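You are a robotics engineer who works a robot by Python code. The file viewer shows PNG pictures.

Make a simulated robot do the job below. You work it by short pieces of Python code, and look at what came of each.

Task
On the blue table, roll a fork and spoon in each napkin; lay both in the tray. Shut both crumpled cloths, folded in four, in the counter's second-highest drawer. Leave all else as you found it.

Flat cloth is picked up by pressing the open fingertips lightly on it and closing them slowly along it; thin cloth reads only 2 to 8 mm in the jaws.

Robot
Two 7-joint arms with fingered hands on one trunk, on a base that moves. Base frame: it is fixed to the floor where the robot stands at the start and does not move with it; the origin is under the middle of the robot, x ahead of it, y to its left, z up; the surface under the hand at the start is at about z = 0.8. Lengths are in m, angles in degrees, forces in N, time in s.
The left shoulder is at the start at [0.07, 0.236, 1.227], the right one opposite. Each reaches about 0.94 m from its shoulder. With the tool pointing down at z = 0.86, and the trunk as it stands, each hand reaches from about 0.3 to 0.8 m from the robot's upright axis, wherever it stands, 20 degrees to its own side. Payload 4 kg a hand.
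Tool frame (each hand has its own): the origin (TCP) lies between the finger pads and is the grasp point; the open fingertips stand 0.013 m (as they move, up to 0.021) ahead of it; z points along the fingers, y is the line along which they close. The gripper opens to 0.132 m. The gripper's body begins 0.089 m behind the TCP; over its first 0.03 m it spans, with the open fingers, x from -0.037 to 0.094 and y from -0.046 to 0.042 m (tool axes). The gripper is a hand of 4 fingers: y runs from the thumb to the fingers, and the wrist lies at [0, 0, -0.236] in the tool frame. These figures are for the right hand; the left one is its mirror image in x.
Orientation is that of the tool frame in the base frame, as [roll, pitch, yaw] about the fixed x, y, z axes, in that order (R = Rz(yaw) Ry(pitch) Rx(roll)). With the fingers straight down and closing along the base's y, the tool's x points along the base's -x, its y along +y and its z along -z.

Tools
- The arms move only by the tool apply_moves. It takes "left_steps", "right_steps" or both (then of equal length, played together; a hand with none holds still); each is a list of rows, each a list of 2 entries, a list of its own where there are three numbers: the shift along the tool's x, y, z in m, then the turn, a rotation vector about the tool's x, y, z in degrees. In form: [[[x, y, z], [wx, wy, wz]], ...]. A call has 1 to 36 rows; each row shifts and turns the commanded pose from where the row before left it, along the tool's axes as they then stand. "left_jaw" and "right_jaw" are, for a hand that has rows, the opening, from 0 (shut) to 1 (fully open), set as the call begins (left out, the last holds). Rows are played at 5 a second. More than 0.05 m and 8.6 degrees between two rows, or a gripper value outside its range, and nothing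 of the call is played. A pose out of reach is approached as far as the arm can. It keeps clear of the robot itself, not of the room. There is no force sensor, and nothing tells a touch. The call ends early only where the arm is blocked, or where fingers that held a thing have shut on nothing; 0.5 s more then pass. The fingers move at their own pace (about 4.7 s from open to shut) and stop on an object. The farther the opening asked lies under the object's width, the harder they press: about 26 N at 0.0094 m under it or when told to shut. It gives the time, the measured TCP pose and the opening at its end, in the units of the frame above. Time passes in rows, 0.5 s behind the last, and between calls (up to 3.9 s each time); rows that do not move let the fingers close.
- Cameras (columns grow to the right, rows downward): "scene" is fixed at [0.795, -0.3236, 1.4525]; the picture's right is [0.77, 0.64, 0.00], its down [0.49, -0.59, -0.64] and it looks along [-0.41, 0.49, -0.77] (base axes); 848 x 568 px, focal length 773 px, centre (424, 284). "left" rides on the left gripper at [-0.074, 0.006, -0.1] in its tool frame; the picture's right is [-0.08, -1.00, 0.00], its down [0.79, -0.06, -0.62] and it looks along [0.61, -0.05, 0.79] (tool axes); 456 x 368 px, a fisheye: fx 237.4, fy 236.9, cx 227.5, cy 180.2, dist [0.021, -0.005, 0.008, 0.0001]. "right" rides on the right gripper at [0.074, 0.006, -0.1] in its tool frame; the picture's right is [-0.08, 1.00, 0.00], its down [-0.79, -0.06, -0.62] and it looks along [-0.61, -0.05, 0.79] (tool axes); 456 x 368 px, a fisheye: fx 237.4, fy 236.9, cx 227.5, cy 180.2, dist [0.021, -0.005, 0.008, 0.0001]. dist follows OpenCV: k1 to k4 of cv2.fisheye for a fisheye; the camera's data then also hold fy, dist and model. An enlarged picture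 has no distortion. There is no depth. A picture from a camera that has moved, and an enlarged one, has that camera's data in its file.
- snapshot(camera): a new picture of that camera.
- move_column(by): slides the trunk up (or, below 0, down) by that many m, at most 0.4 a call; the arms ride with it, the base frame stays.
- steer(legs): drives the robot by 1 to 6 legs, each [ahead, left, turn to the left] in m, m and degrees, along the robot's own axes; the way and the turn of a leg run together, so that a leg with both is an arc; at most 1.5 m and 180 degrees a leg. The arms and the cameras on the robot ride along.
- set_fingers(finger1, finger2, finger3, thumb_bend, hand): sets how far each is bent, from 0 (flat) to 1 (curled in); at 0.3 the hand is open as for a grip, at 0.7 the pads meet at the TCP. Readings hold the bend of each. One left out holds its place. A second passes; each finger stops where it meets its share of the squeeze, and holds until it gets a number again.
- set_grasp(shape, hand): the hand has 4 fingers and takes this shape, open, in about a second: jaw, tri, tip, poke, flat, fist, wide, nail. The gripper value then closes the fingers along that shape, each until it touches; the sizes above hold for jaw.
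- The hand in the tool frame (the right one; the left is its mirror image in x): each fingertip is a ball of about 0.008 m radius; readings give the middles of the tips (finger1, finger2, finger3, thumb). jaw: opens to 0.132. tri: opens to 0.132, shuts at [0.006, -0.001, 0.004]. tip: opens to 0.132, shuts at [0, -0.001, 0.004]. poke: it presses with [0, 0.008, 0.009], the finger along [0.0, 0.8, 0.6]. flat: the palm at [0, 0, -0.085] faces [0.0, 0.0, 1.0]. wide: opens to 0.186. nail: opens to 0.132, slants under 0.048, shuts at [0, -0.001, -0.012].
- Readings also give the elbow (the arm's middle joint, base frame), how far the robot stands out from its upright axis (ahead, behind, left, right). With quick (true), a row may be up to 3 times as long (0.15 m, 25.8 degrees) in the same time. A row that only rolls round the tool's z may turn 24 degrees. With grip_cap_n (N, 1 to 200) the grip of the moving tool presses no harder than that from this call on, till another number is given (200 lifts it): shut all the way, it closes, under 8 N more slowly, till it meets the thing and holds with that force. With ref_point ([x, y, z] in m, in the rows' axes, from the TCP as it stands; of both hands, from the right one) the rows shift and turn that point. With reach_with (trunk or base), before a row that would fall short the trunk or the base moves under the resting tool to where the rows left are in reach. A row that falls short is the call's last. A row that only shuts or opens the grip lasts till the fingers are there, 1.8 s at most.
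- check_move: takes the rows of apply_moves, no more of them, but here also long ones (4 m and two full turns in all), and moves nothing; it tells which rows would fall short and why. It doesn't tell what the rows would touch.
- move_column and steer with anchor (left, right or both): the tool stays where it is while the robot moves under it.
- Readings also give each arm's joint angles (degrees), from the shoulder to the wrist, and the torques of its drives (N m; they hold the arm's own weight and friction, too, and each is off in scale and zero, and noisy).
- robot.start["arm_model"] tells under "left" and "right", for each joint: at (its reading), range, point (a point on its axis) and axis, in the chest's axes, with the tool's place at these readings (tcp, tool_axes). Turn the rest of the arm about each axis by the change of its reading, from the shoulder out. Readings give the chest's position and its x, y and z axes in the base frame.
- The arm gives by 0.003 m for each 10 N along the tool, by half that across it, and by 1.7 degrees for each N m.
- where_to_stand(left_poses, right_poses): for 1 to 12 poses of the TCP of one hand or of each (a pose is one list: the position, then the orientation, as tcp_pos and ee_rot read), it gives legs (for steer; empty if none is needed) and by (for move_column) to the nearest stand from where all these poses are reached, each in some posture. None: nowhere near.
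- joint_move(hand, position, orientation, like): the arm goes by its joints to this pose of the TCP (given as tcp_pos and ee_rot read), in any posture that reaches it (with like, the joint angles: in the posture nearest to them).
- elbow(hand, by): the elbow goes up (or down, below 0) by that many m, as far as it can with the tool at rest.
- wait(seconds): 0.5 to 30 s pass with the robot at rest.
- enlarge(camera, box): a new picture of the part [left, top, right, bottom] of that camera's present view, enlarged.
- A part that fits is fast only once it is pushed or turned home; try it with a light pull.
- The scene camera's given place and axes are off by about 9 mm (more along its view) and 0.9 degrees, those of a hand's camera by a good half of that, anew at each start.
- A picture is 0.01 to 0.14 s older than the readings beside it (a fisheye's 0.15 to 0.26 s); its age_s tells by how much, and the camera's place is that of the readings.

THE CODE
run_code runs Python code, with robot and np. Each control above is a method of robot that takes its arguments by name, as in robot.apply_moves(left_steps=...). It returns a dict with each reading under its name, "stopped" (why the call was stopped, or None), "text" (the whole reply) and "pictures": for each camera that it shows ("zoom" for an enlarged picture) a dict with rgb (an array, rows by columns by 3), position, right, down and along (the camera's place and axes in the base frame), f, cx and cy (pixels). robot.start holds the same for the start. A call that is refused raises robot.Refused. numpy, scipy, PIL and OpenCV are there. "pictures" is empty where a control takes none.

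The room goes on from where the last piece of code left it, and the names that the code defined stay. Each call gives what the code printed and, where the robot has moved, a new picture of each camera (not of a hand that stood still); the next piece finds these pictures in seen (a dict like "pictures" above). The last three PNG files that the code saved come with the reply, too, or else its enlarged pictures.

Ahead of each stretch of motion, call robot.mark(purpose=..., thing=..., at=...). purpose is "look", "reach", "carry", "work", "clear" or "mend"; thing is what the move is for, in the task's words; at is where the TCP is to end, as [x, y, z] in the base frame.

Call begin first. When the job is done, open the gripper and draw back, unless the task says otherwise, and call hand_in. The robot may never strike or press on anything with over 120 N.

Request:
begin()

```text
The code runs in /workdir/runs/start0.
t: 0.0
left_tcp_pos: [0.4343, 0.2168, 1.0129]
left_ee_rot: [179.6, 0.3, -179.7]
left_finger_gap: 0.1318
left_shape: jaw
left_bend: [0.3, 0.3, 0.3, 0.3]
left_fingertips: [[-0.0223, 0.0742, 0.0051], [0.0001, 0.0744, 0.0051], [0.0229, 0.074, 0.0045], [-0.0002, -0.076, 0.0045]]
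left_joint angles: [132.0, 43.4, -122.6, 126.4, -71.4, 21.9, -101.6]
left_joint torques: [14.98, -3.66, 7.38, -3.24, -0.11, -0.11, -0.08]
left_elbow: [0.2831, 0.4551, 1.395]
right_tcp_pos: [0.4573, -0.1679, 0.9664]
right_ee_rot: [-179.9, 0.4, 179.9]
right_finger_gap: 0.1318
right_shape: jaw
right_bend: [0.3, 0.3, 0.3, 0.3]
right_fingertips: [[0.0229, 0.0741, 0.0052], [-0.0005, 0.0738, 0.0043], [-0.0226, 0.0743, 0.0052], [-0.0006, -0.0752, 0.0039]]
right_joint angles: [119.7, 36.0, -117.3, 120.4, -70.3, 15.4, 81.5]
right_joint torques: [19.07, -2.5, 7.55, -2.78, 0.03, 0.09, 0.14]
right_elbow: [0.3348, -0.4171, 1.3619]
trunk travel left (down, up): [-0.706, 0.234]
robot x, y, heading: [0.0001, 0.0021, 0.2]
stands out: [0.54, 0.29, 0.53, 0.49]
chest position: [0.0044, 0.0002, 1.2267]
chest axes: [[1.0, 0.0, -0.0033], [0.0, 1.0, -0.0002], [0.0033, 0.0002, 1.0]]
at 0 s; pictures: scene, right, left
```

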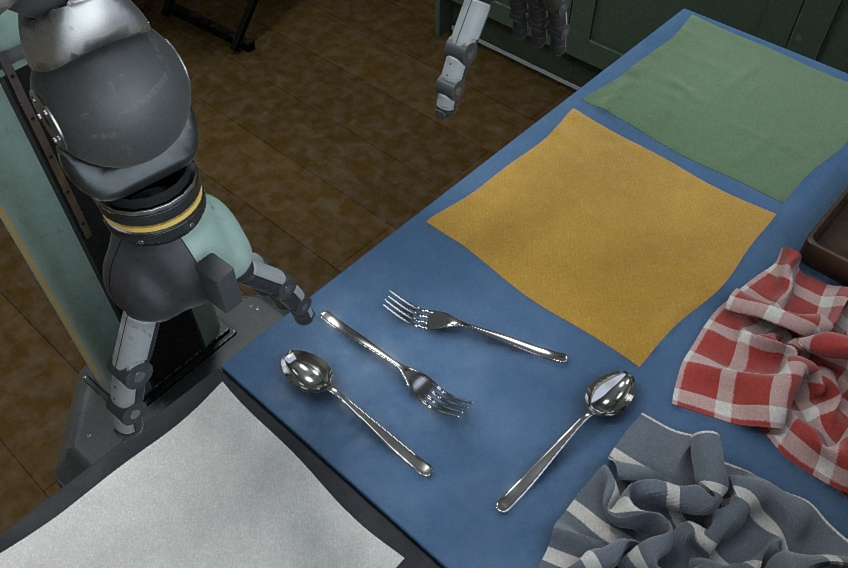

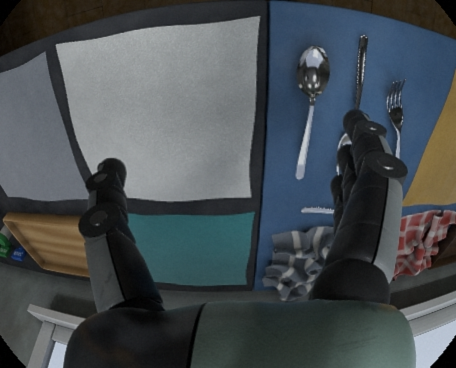

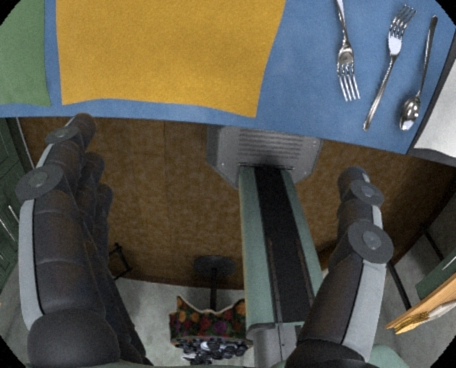

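```python
import json
s=robot.start
for k,v in s.items():
    if k=='pictures':
        for c,p in v.items():
            print(c,{kk:(vv if kk!='rgb' else vv.shape) for kk,vv in p.items()})
    elif k!='text': print(k,v)
print([m for m in dir(robot) if not m.startswith('_')])
import os; print(os.getcwd(), os.listdir('.'))
```

```text
stopped None
t 0.0
left_tcp_pos [0.4343, 0.2168, 1.0129]
left_ee_rot [179.6, 0.3, -179.7]
left_finger_gap 0.1318
left_shape jaw
left_bend [0.3, 0.3, 0.3, 0.3]
left_fingertips [[-0.0223, 0.0742, 0.0051], [0.0001, 0.0744, 0.0051], [0.0229, 0.074, 0.0045], [-0.0002, -0.076, 0.0045]]
left_joint angles [132.0, 43.4, -122.6, 126.4, -71.4, 21.9, -101.6]
left_joint torques [14.98, -3.66, 7.38, -3.24, -0.11, -0.11, -0.08]
left_elbow [0.2831, 0.4551, 1.395]
right_tcp_pos [0.4573, -0.1679, 0.9664]
right_ee_rot [-179.9, 0.4, 179.9]
right_finger_gap 0.1318
right_shape jaw
right_bend [0.3, 0.3, 0.3, 0.3]
right_fingertips [[0.0229, 0.0741, 0.0052], [-0.0005, 0.0738, 0.0043], [-0.0226, 0.0743, 0.0052], [-0.0006, -0.0752, 0.0039]]
right_joint angles [119.7, 36.0, -117.3, 120.4, -70.3, 15.4, 81.5]
right_joint torques [19.07, -2.5, 7.55, -2.78, 0.03, 0.09, 0.14]
right_elbow [0.3348, -0.4171, 1.3619]
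trunk travel left (down, up) [-0.706, 0.234]
robot x, y, heading [0.0001, 0.0021, 0.2]
stands out [0.54, 0.29, 0.53, 0.49]
chest position [0.0044, 0.0002, 1.2267]
chest axes [[1.0, 0.0, -0.0033], [0.0, 1.0, -0.0002], [0.0033, 0.0002, 1.0]]
scene {'position': array([ 0.795 , -0.3236,  1.4525]), 'right': array([0.7713, 0.6365, 0.    ]), 'down': array([ 0.4908, -0.5948, -0.6367]), 'along': array([-0.4052,  0.491 , -0.7711]), 'f': 773.3, 'cx': 424.0, 'cy': 284.0, 'age_s': 0.139, 'rgb': (568, 848, 3)}
right {'position': array([ 0.3825, -0.1609,  1.0663]), 'right': array([ 8.010e-02,  9.968e-01, -5.000e-04]), 'down': array([ 0.7813, -0.0626,  0.621 ]), 'along': array([ 0.619 , -0.0502, -0.7838]), 'f': 237.4, 'cx': 227.5, 'cy': 180.2, 'fy': 236.9, 'dist': array([ 0.021 , -0.005 ,  0.008 ,  0.0001]), 'model': 'fisheye', 'age_s': 0.177, 'rgb': (368, 456, 3)}
left {'position': array([0.507 , 0.2228, 1.1136]), 'right': array([ 0.0816, -0.9966, -0.0063]), 'down': array([-0.7876, -0.0683,  0.6124]), 'along': array([-0.6108, -0.045 , -0.7906]), 'f': 237.4, 'cx': 227.5, 'cy': 180.2, 'fy': 236.9, 'dist': array([ 0.021 , -0.005 ,  0.008 ,  0.0001]), 'model': 'fisheye', 'age_s': 0.206, 'rgb': (368, 456, 3)}
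arm_model {'left': {'at': [131.95, 43.36, -122.59, 126.43, -71.37, 21.92, -101.64], 'range': [[-66.0, 170.0], [-23.0, 147.0], [-147.0, 147.0], [2.0, 144.0], [-84.0, 84.0], [-115.0, 115.0], [-172.0, 172.0]], 'point': [[0.0659, 0.162, 0.0005], [0.0659, 0.2352, 0.0006], [0.1221, 0.3068, 0.0514], [0.278, 0.4545, 0.1697], [0.3948, 0.2081, 0.0981], [0.4244, 0.2146, 0.0257], [0.425, 0.215, -0.0293]], 'axis': [[0.0, -1.0, -0.0002], [-0.671, -0.0002, 0.7415], [-0.5391, -0.6865, -0.488], [0.2912, 0.3918, -0.8728], [-0.903, -0.1886, -0.3859], [-0.2063, 0.9785, 0.0044], [-0.0124, -0.0071, 0.9999]], 'slides': [False, False, False, False, False, False, False], 'tcp': [0.4273, 0.2163, -0.2106], 'tool_axes': [[-0.9999, -0.0044, -0.0125], [-0.0045, 1.0, 0.007], [0.0124, 0.0071, -0.9999]]}, 'right': {'at': [119.69, 36.03, -117.31, 120.36, -70.33, 15.39, 81.52], 'range': [[-66.0, 170.0], [-23.0, 147.0], [-147.0, 147.0], [2.0, 144.0], [-84.0, 84.0], [-115.0, 115.0], [-172.0, 172.0]], 'point': [[0.0659, -0.1625, 0.0005], [0.0659, -0.2358, 0.0004], [0.139, -0.2971, 0.0424], [0.3309, -0.4176, 0.136], [0.4262, -0.1651, 0.0545], [0.4478, -0.1682, -0.0209], [0.4485, -0.1683, -0.0759]], 'axis': [[0.0, -1.0, -0.0002], [0.4982, 0.0002, -0.8671], [0.7013, -0.5882, 0.4027], [-0.2086, 0.3709, 0.9049], [0.9497, -0.1443, 0.278], [0.1498, 0.9887, 0.0013], [0.0132, -0.0006, -0.9999]], 'slides': [False, False, False, False, False, False, False], 'tcp': [0.4509, -0.1684, -0.2572], 'tool_axes': [[-0.9999, 0.0024, -0.0132], [0.0024, 1.0, -0.0006], [0.0132, -0.0006, -0.9999]]}}
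['Refused', 'start']
/workdir/runs/start0 ['now.json', '.link', '.new', '.mark', '.shown', 'printed.txt', 'pics']
at 0 s; pictures: none, as the robot has not moved
```

```python
from PIL import Image
import cv2
def save(p,name,scale=1):
    im=Image.fromarray(np.asarray(p['rgb']).astype(np.uint8))
    if scale!=1: im=im.resize((int(im.width*scale),int(im.height*scale)),Image.LANCZOS)
    im.save(name)
P=robot.start['pictures']
save(P['scene'],'a.png',2); save(P['left'],'b.png',3); save(P['right'],'c.png',3)
print(os.listdir('pics'))
```

```text
['001_scene.png', '001_right.png', '000_scene.png', '000_left.json', '001_right.json', '000_left.png', '000_scene.json', '000_right.png', '001_left.png', '001_left.json', '001_scene.json', '000_right.json']
at 0 s; pictures: a.png, b.png, c.png
```

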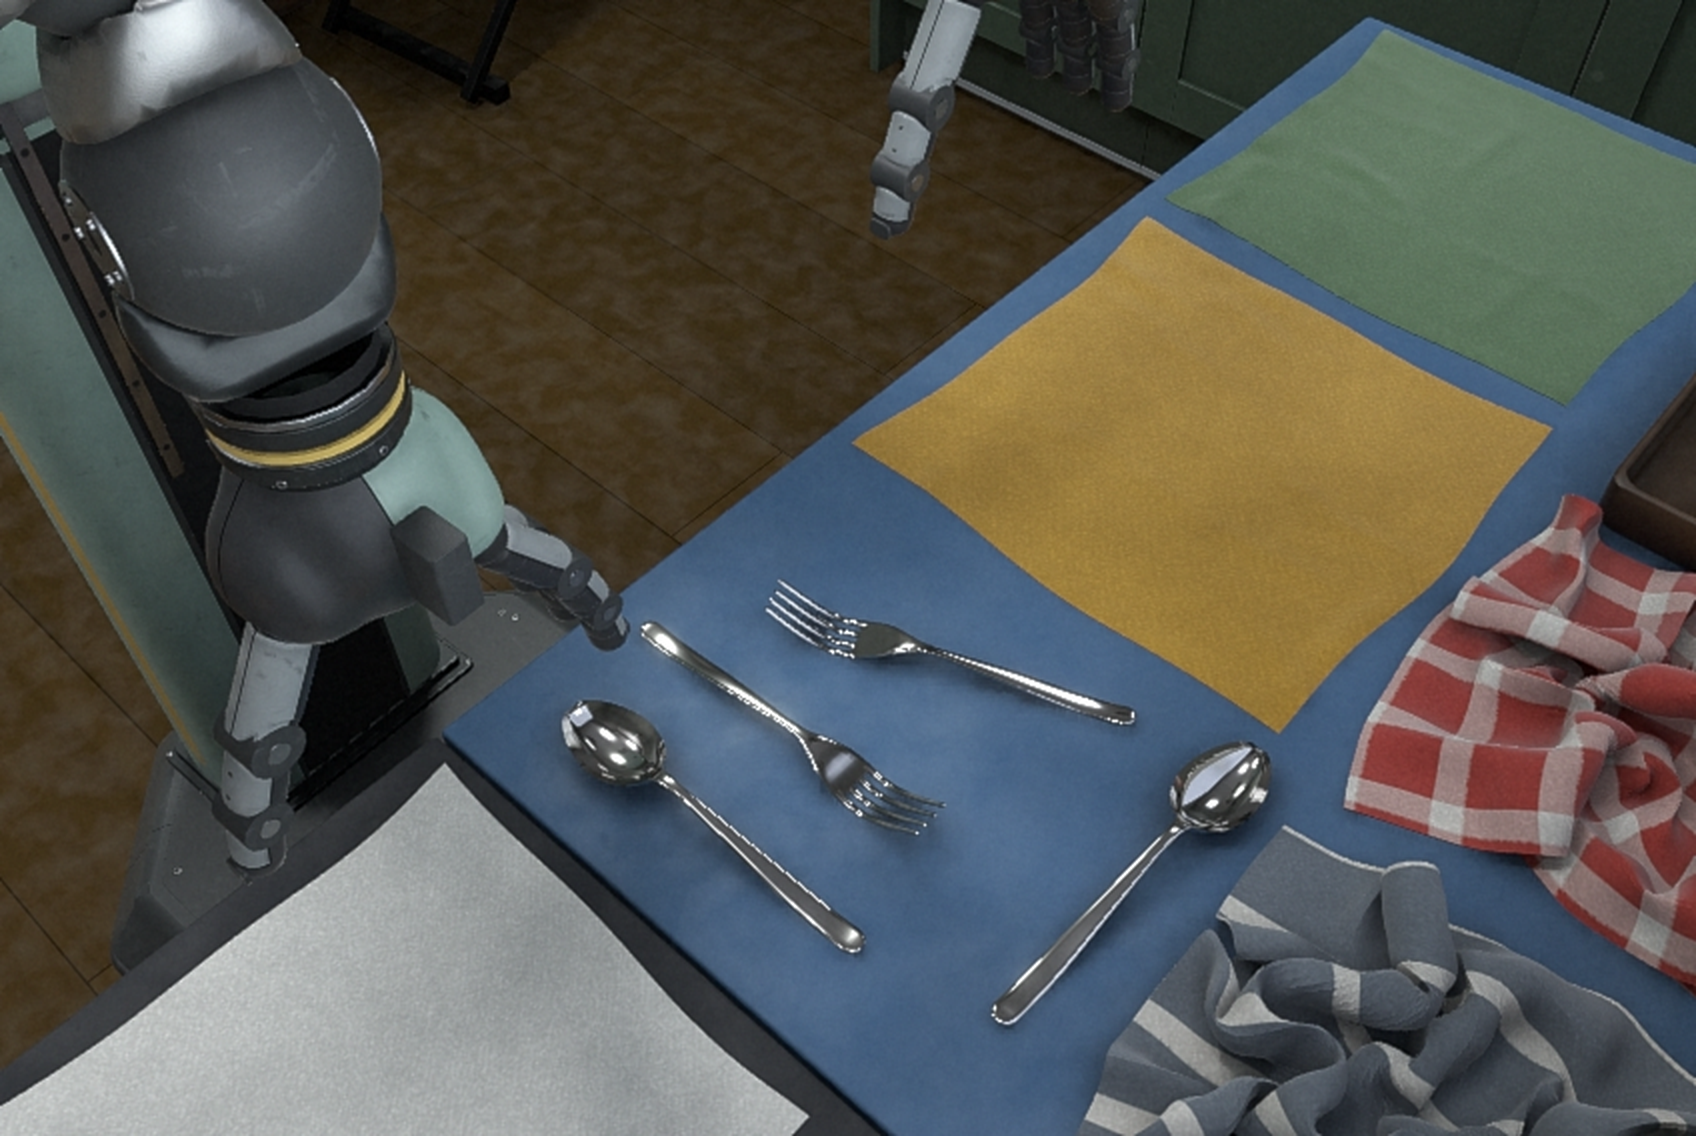

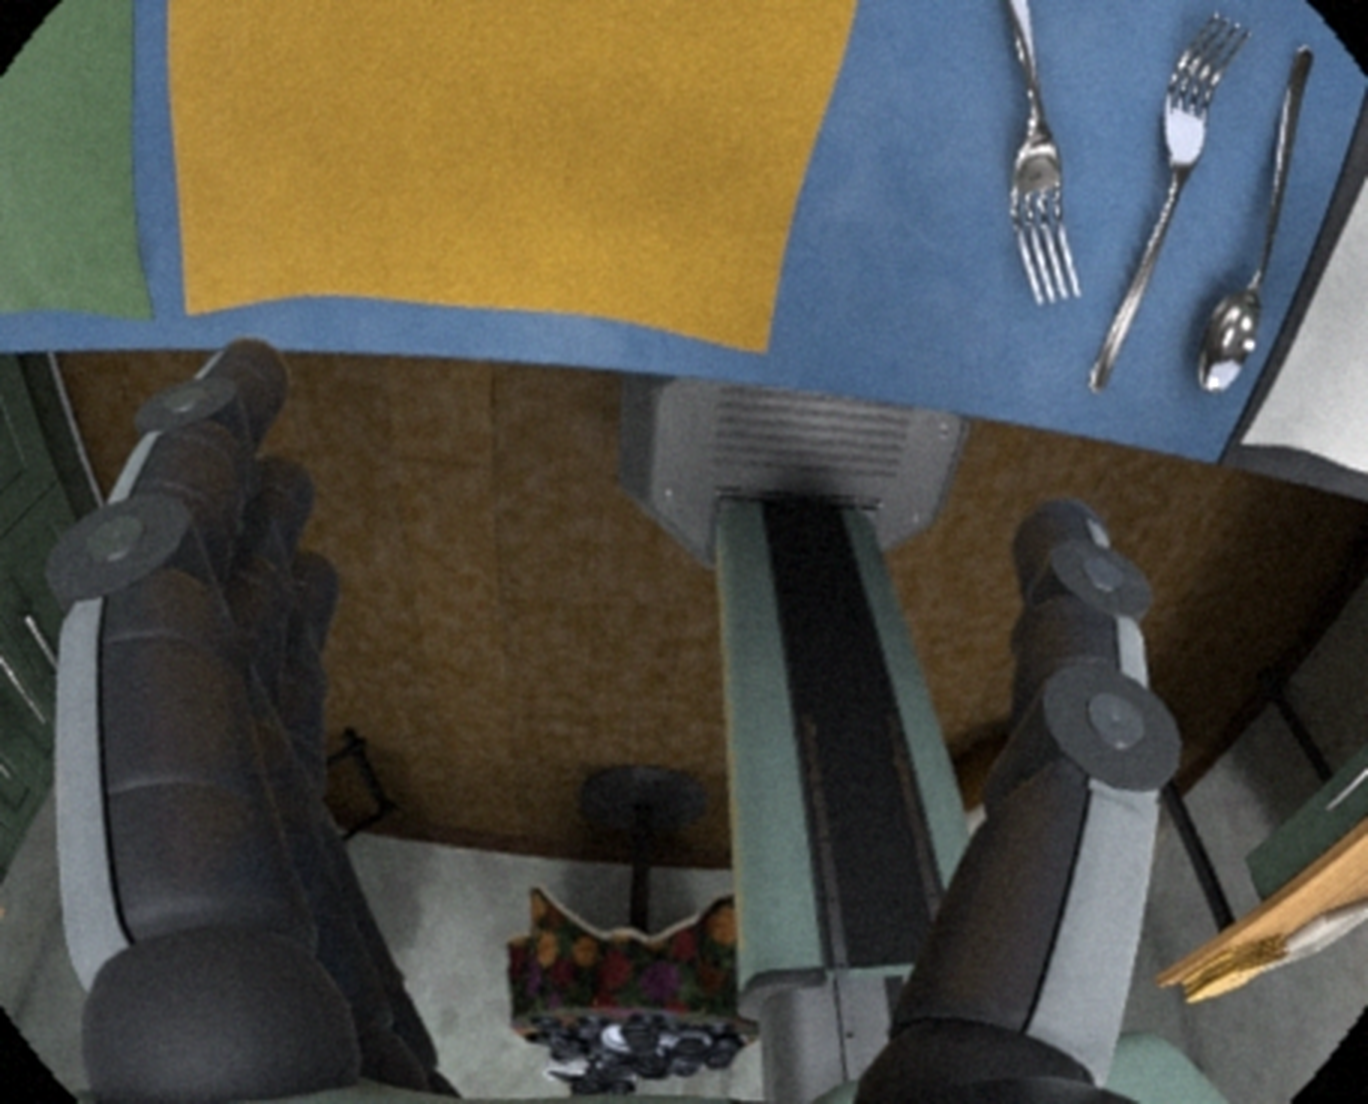

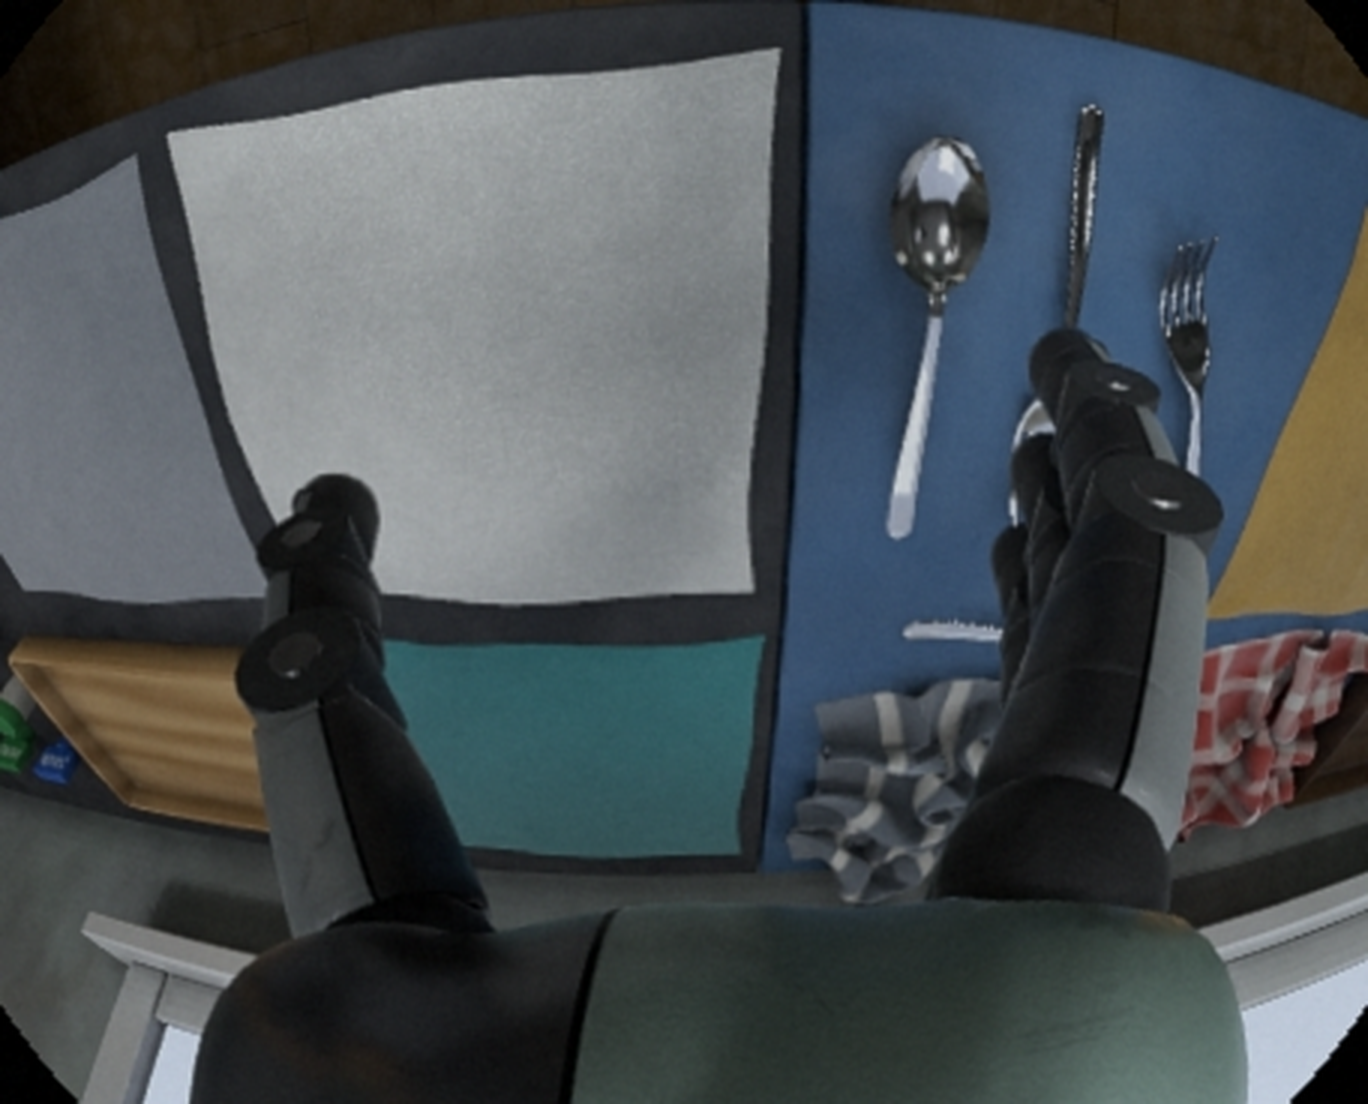

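```python
from scipy.spatial.transform import Rotation as Rot
def proj(p,X):
    X=np.asarray(X,float); d=X-np.asarray(p['position'])
    x=d@np.asarray(p['right']); y=d@np.asarray(p['down']); z=d@np.asarray(p['along'])
    if p.get('model')=='fisheye':
        r=np.hypot(x,y)+1e-12; th=np.arctan2(r,z); k=p['dist']
        td=th*(1+k[0]*th**2+k[1]*th**4+k[2]*th**6+k[3]*th**8)
        u=p['f']*td*x/r+p['cx']; v=p.get('fy',p['f'])*td*y/r+p['cy']
        bad=th>1.4
    else:
        u=p['f']*x/z+p['cx']; v=p.get('fy',p['f'])*y/z+p['cy']; bad=z<=0
    u=np.where(bad,-1e4,u); v=np.where(bad,-1e4,v)
    return np.stack([u,v],-1)
def ray(p,u,v):
    a=(u-p['cx'])/p['f']; b=(v-p['cy'])/p.get('fy',p['f'])
    if p.get('model')=='fisheye':
        td=np.hypot(a,b)+1e-12; th=td; k=p['dist']
        for _ in range(20): th=td/(1+k[0]*th**2+k[1]*th**4+k[2]*th**6+k[3]*th**8)
        c=np.array([np.sin(th)*a/td,np.sin(th)*b/td,np.cos(th)])
    else: c=np.array([a,b,1.]); c/=np.linalg.norm(c)
    return c[0]*np.asarray(p['right'])+c[1]*np.asarray(p['down'])+c[2]*np.asarray(p['along'])
def hit(p,u,v,z=0.8):
    r=ray(p,u,v); o=np.asarray(p['position']); return o+r*(z-o[2])/r[2]
def tri(obs):
    A=np.zeros((3,3)); b=np.zeros(3)
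    for p,u,v in obs:
        r=ray(p,u,v); M=np.eye(3)-np.outer(r,r); A+=M; b+=M@np.asarray(p['position'])
    X=np.linalg.solve(A,b)
    return X,[float(np.linalg.norm(np.cross(X-np.asarray(p['position']),ray(p,u,v)))) for p,u,v in obs]
def ortho(p,xr,yr,z=0.8,res=0.001,grid=0.05,name=None):
    # picture: up = +x, left = +y
    xs=np.arange(xr[1],xr[0],-res); ys=np.arange(yr[1],yr[0],-res)
    Y,X=np.meshgrid(ys,xs); W=np.stack([X,Y,np.full_like(X,z)],-1)
    uv=proj(p,W).astype(np.float32)
    im=cv2.remap(np.asarray(p['rgb']).astype(np.uint8),uv[...,0],uv[...,1],cv2.INTER_CUBIC)
    if grid:
        ov=im.copy()
        for gx in np.arange(np.ceil(xr[0]/grid)*grid,xr[1],grid):
            r=int(round((xr[1]-gx)/res)); cv2.line(ov,(0,r),(im.shape[1],r),(255,255,255),1)
        for gy in np.arange(np.ceil(yr[0]/grid)*grid,yr[1],grid):
            c=int(round((yr[1]-gy)/res)); cv2.line(ov,(c,0),(c,im.shape[0]),(255,255,255),1)
        im=cv2.addWeighted(ov,0.25,im,0.75,0)
        for gx in np.arange(np.ceil(xr[0]/grid)*grid,xr[1],grid):
            r=int(round((xr[1]-gx)/res)); cv2.putText(im,'%.2f'%gx,(2,r-2),0,0.42,(255,255,0),1,cv2.LINE_AA)
        for gy in np.arange(np.ceil(yr[0]/grid)*grid,yr[1],grid):
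            c=int(round((yr[1]-gy)/res)); cv2.putText(im,'%.2f'%gy,(c+2,12),0,0.42,(255,255,0),1,cv2.LINE_AA)
    if name: Image.fromarray(im).save(name)
    return im
ortho(P['scene'],(0.2,1.0),(-0.35,0.95),name='a.png')
ortho(P['left'],(0.2,1.0),(-0.35,0.95),name='b.png')
ortho(P['right'],(0.2,1.0),(-0.65,0.65),name='c.png');
```

```text
at 0 s; pictures: a.png, b.png, c.png
```

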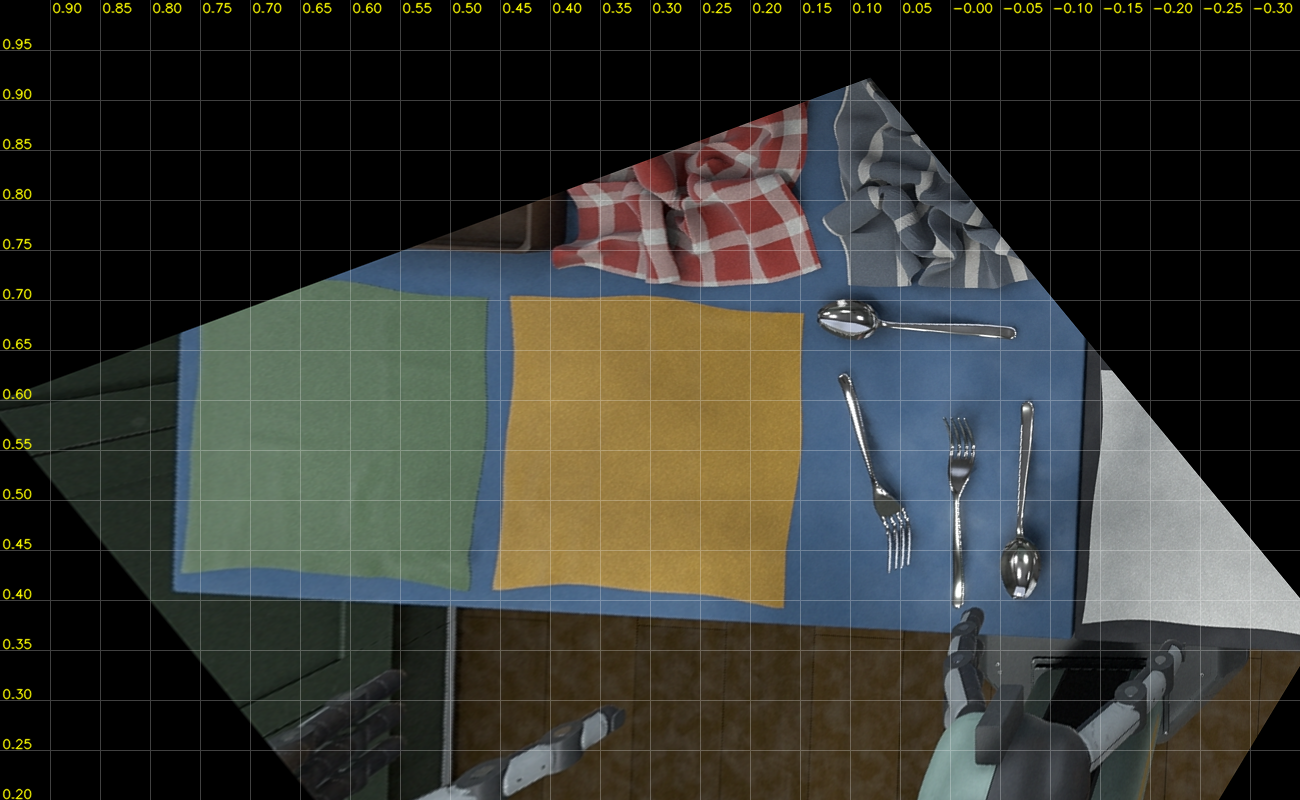

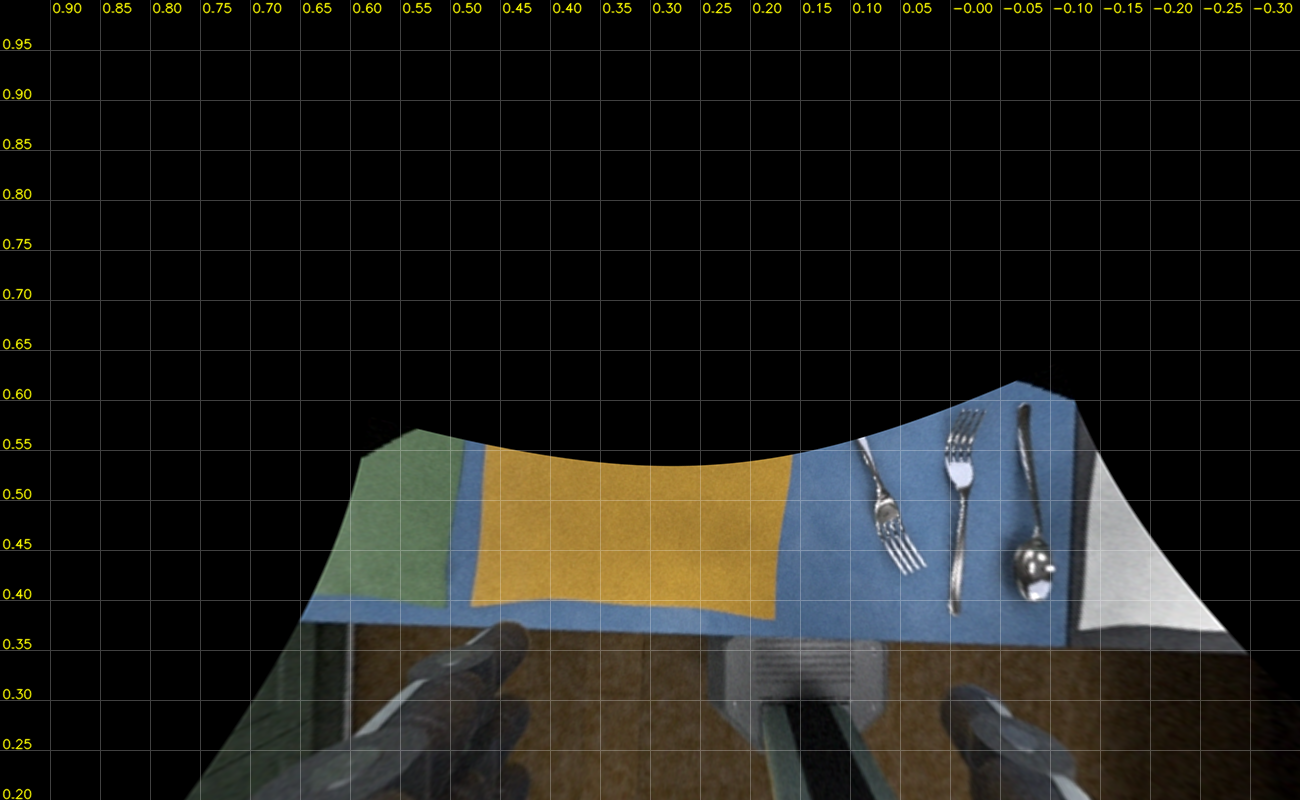

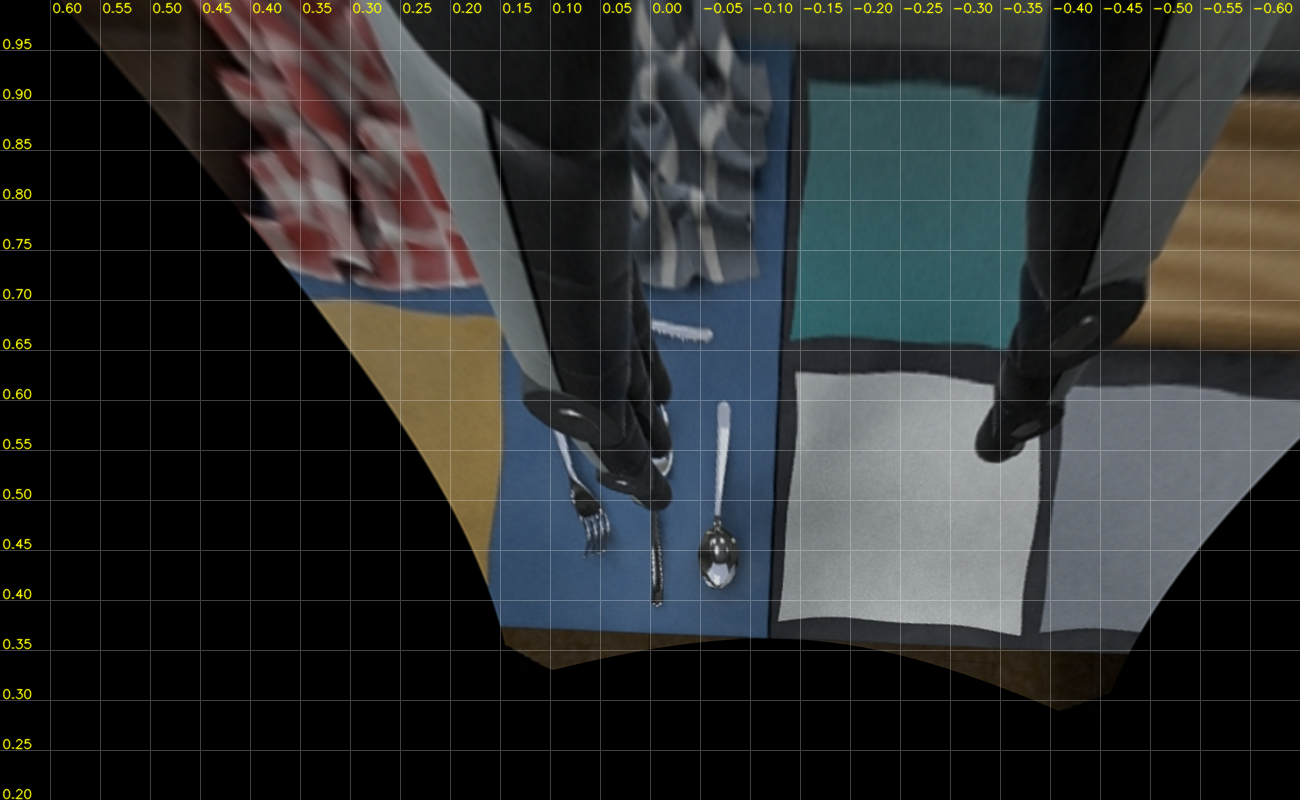

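```python
import time,datetime
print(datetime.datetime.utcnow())
S=P['scene']
for uv in [(1145/2,175/2),(960/2,85/2),(875/2,70/2)]:
    print(hit(S,*uv,z=0.0))
z=robot.enlarge(camera='left',box=[0,100,120,330]); save(z['pictures']['zoom'],'a.png'); print({k:v for k,v in z['pictures']['zoom'].items() if k!='rgb'}, z['pictures']['zoom']['rgb'].shape); print(z['t'])
z=robot.enlarge(camera='scene',box=[420,0,848,200]); save(z['pictures']['zoom'],'b.png')
z=robot.enlarge(camera='right',box=[250,180,456,330]); save(z['pictures']['zoom'],'c.png')
print(z['text'])
```

```text
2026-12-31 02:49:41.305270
[-0.11514844  1.49854072  0.        ]
[-0.48074292  1.51112053  0.        ]
[-0.61564071  1.45617843  0.        ]
{'position': array([0.507 , 0.2228, 1.1136]), 'right': array([ 0.0816, -0.9966, -0.0063]), 'down': array([-0.7876, -0.0683,  0.6124]), 'along': array([-0.6108, -0.045 , -0.7906]), 'f': 281.1, 'cx': 533.1, 'cy': 143.4, 'age_s': 0.206} (456, 456, 3)
Traceback (most recent call last):
  File "code4", line 6, in <module>
    z=robot.enlarge(camera='left',box=[0,100,120,330]); save(z['pictures']['zoom'],'a.png'); print({k:v for k,v in z['pictures']['zoom'].items() if k!='rgb'}, z['pictures']['zoom']['rgb'].shape); print(z['t'])
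                                                                                                                                                                                                          ~^^^^^
KeyError: 't'
at 0 s; pictures: a.png
```

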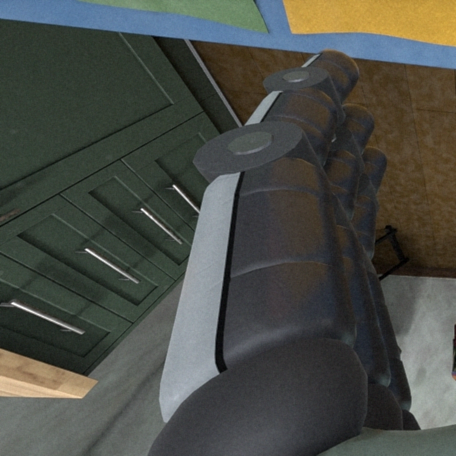

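```python
def zoom(cam,box,name=None,scale=1):
    z=robot.enlarge(camera=cam,box=[int(b) for b in box])['pictures']['zoom']
    if name: save(z,name,scale)
    return z
zl=zoom('left',[0,170,60,300],'a.png',2)
zs=zoom('scene',[420,0,848,200],'b.png',1.5)
zr=zoom('right',[250,180,456,330],'c.png',2)
for z in (zl,zs,zr): print(z['rgb'].shape,z['f'],z['cx'],z['cy'])
```

```text
(456, 456, 3) 516.8 846.7 31.6
(568, 848, 3) 1532.1 7.9 562.7
(456, 456, 3) 284.1 -27.2 69.3
at 0 s; pictures: a.png, b.png, c.png
```

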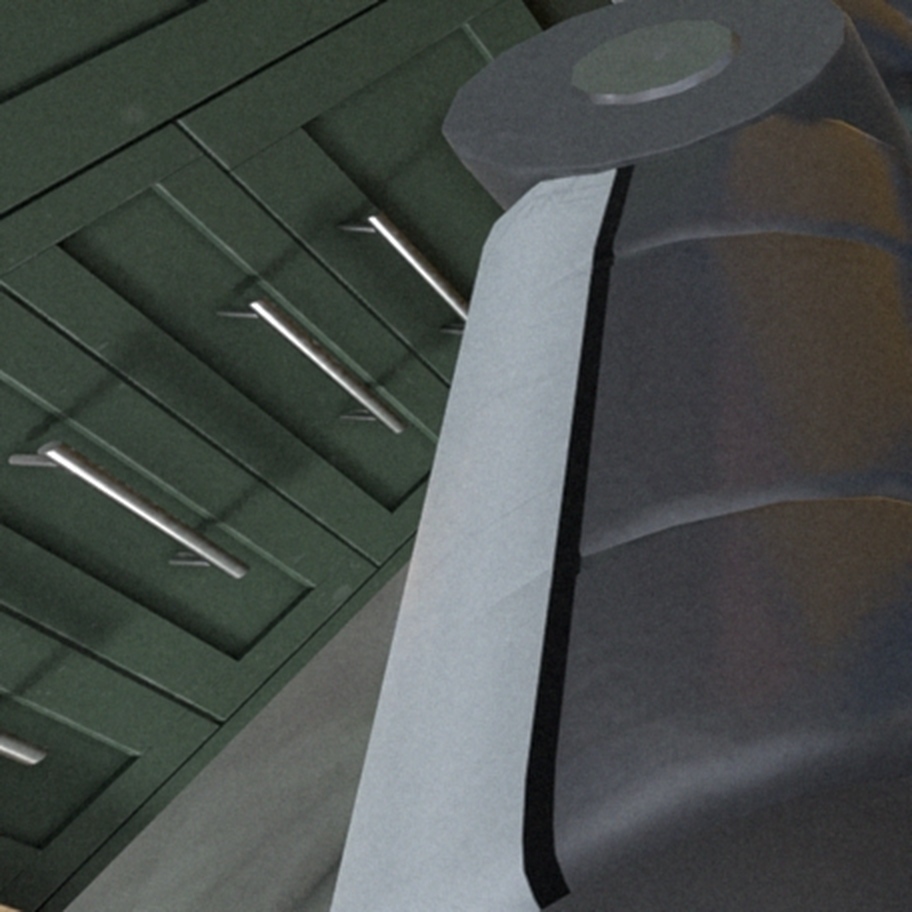

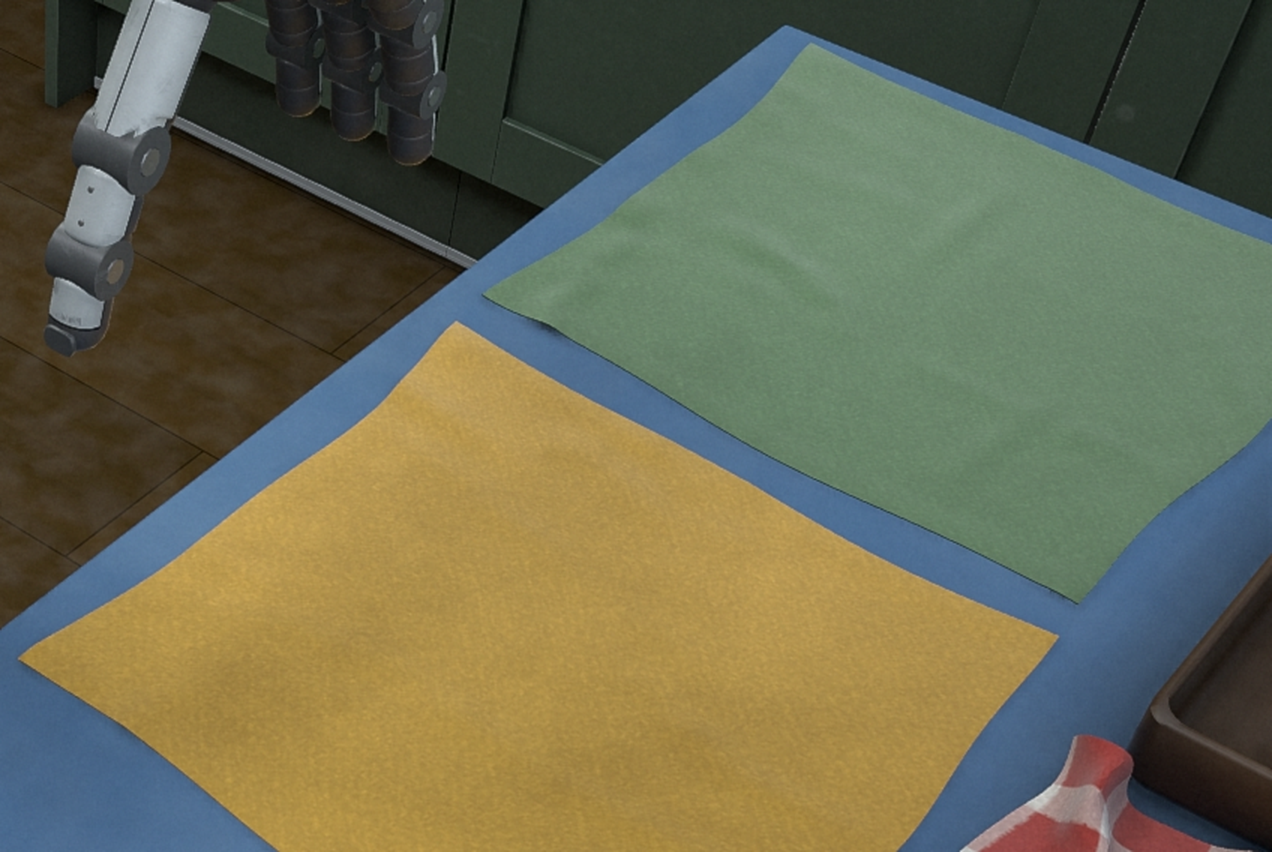

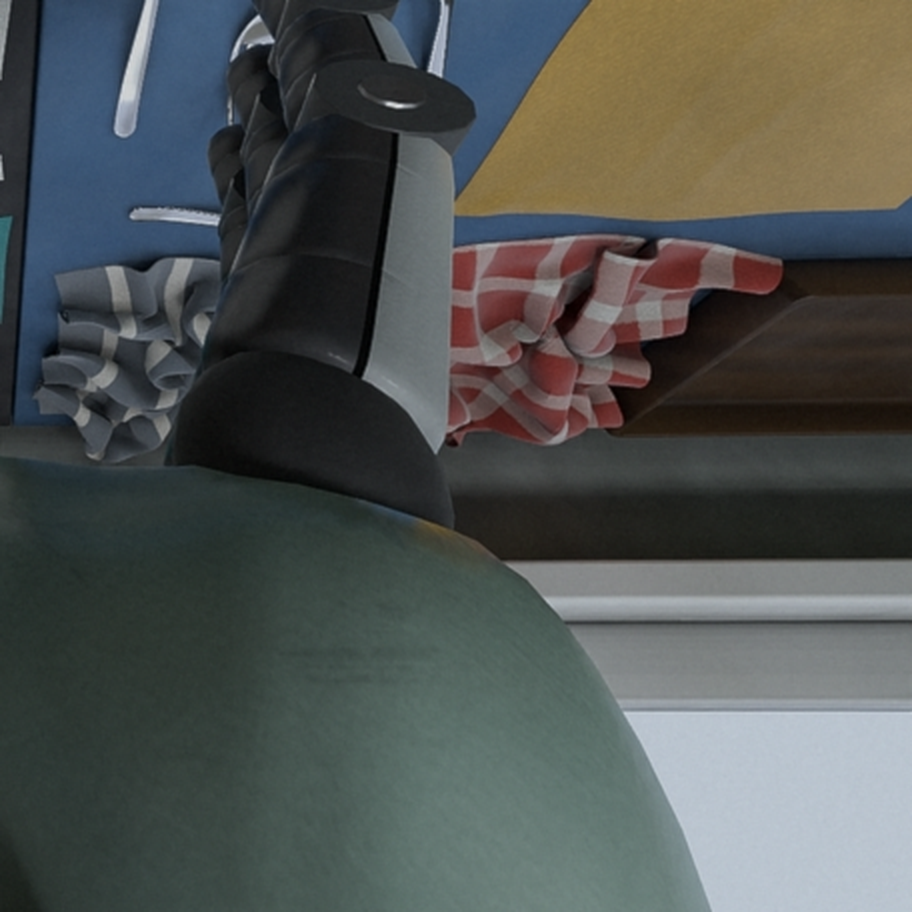

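```python
z=zoom('left',[360,200,456,368],'a.png',2)
z=zoom('scene',[260,260,680,540],'b.png',1.5)
z=zoom('left',[0,110,70,320],'c.png',2)
```

```text
at 0 s; pictures: a.png, b.png, c.png
```

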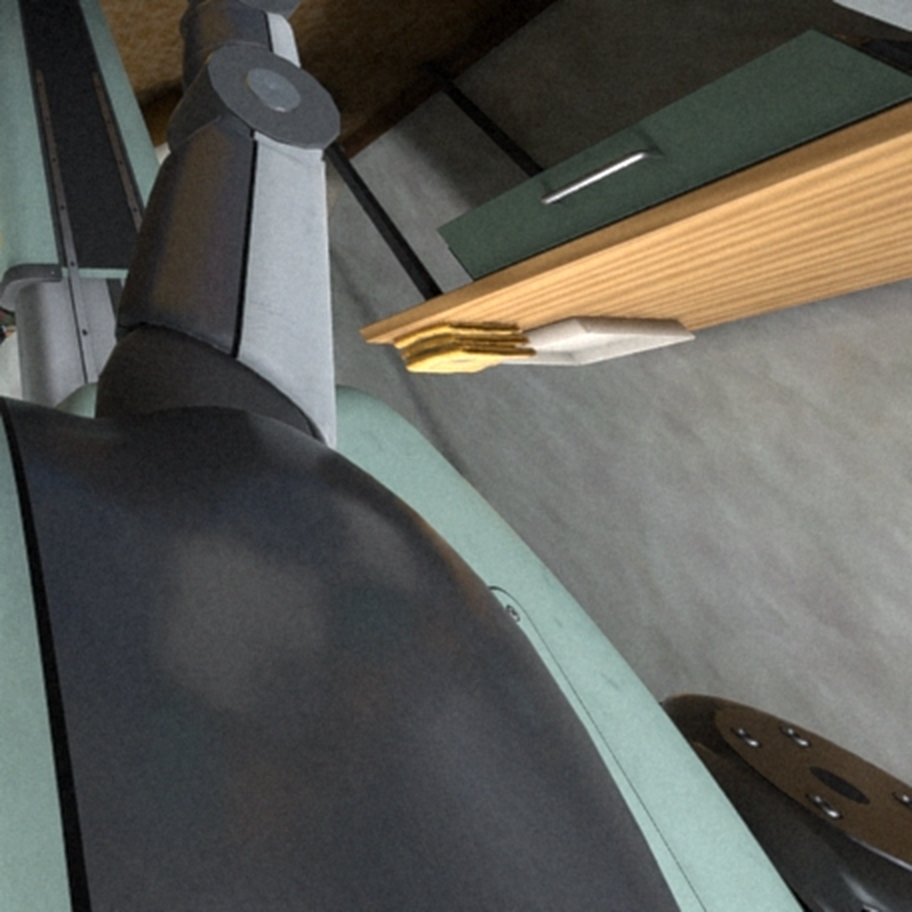

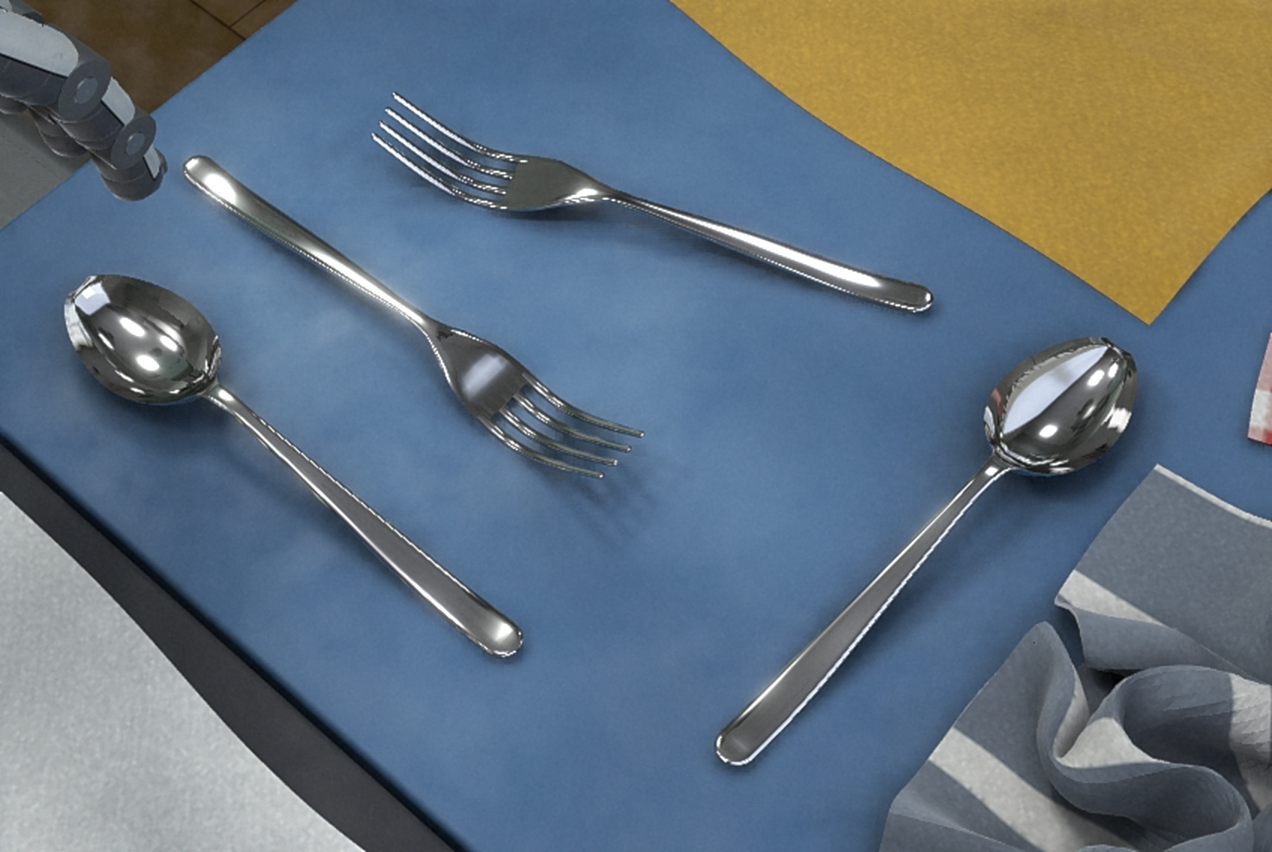

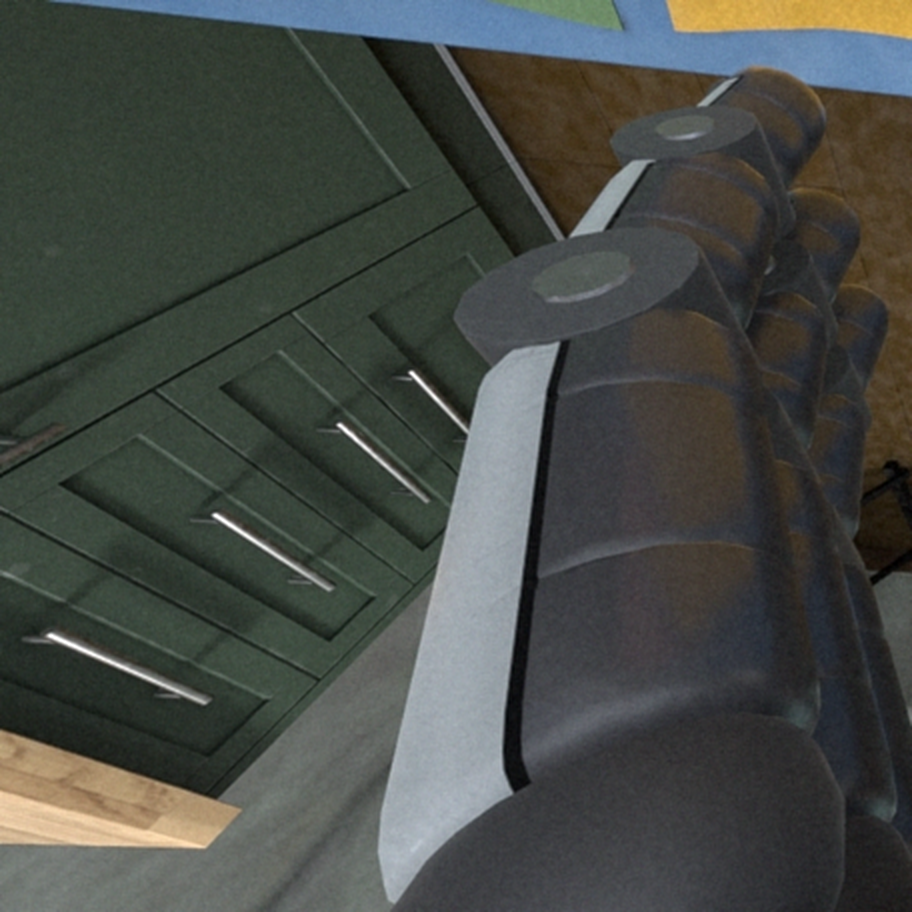

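```python
def corner(cam,pic,uv,inside,half=14,thr=None):
    # zoom about uv, segment by colour of the 'inside' side, return (zoom pic, u, v) of the extreme point
    H,W=pic['rgb'].shape[:2]
    box=[max(0,uv[0]-half),max(0,uv[1]-half),min(W,uv[0]+half),min(H,uv[1]+half)]
    z=zoom(cam,box)
    def tz(q):
        r=ray(pic,*q); return proj(z,np.asarray(pic['position'])+r)
    c=tz(uv); d=np.array(inside,float); d/=np.linalg.norm(d); i=tz(np.array(uv)+d*7)
    im=cv2.GaussianBlur(np.asarray(z['rgb']).astype(np.float32),(0,0),1.2)
    o=tz(np.array(uv)-d*3.5)
    cl=lambda q: im[int(np.clip(q[1],3,im.shape[0]-4))-3:int(np.clip(q[1],3,im.shape[0]-4))+4,int(np.clip(q[0],3,im.shape[1]-4))-3:int(np.clip(q[0],3,im.shape[1]-4))+4].mean((0,1))
    ci,co=cl(i),cl(o)
    m=(np.linalg.norm(im-ci,axis=2)<0.5*np.linalg.norm(ci-co)).astype(np.uint8)
    n,lab=cv2.connectedComponents(m); m=lab==lab[int(np.clip(i[1],0,im.shape[0]-1)),int(np.clip(i[0],0,im.shape[1]-1))]
    vv,uu=np.nonzero(m); dz=(i-c)/np.linalg.norm(i-c); k=np.argmin(uu*dz[0]+vv*dz[1])
    return z,float(uu[k])+0.5,float(vv[k])+0.5
spec={'Ynr':[('scene',(427,221),(1,0)),('left',(256,117),(-1,-1))],
'Ynl':[('scene',(573,109),(0.2,1)),('left',(62,104),(1,-1))],
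'Gnr':[('scene',(584,100),(1,0)),('left',(51,106),(-1,-1))],
'Wnl':[('scene',(222,382),(0,1)),('left',(413,147),(1,-0.5)),('right',(259,16),(-1,1))],
'Wfl':[('scene',(404,558),(-1,0)),('right',(251,197),(-1,-1))],
'Yfl':[('scene',(776,214),(-1,0))],'Yfr':[('scene',(640,366),(0,-1))],'Gnl':[('scene',(692,15),(0.2,1))],'Gfr':[('scene',(783,203),(0,-1))]}
OBS={}; tiles=[]
for k,l in spec.items():
    OBS[k]=[]
    for cam,uv,ins in l:
        z,u,v=corner(cam,P[cam],uv,ins); OBS[k].append((cam,z,u,v))
        im=np.asarray(z['rgb']).astype(np.uint8).copy(); cv2.circle(im,(int(u),int(v)),8,(255,0,0),2); cv2.putText(im,k+cam,(10,40),0,1.2,(255,0,255),2)
        tiles.append(cv2.resize(im,(200,200)))
    if len(l)>1: print(k,tri([o[1:] for o in OBS[k]]))
while len(tiles)%5: tiles.append(np.zeros((200,200,3),np.uint8))
Image.fromarray(np.vstack([np.hstack(tiles[i:i+5]) for i in range(0,len(tiles),5)])).save('a.png')
```

```text
Ynr (array([0.38154312, 0.17455335, 0.78999855]), [0.005204715192049715, 0.0052068715283790845])
Ynl (array([0.37380726, 0.5293108 , 0.73907275]), [0.0023930582310776956, 0.002398850703137341])
Gnr (array([0.3672695 , 0.56735361, 0.73041904]), [0.0019718004616168803, 0.0019790816276502097])
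Wnl (array([ 0.37603293, -0.12919663,  0.80073376]), [0.00339799263988467, 0.005550923521369895, 0.004332292243534642])
Wfl (array([ 0.63033227, -0.14706973,  0.79701583]), [0.002864374646290647, 0.002865181424669348])
at 0 s; pictures: a.png
```

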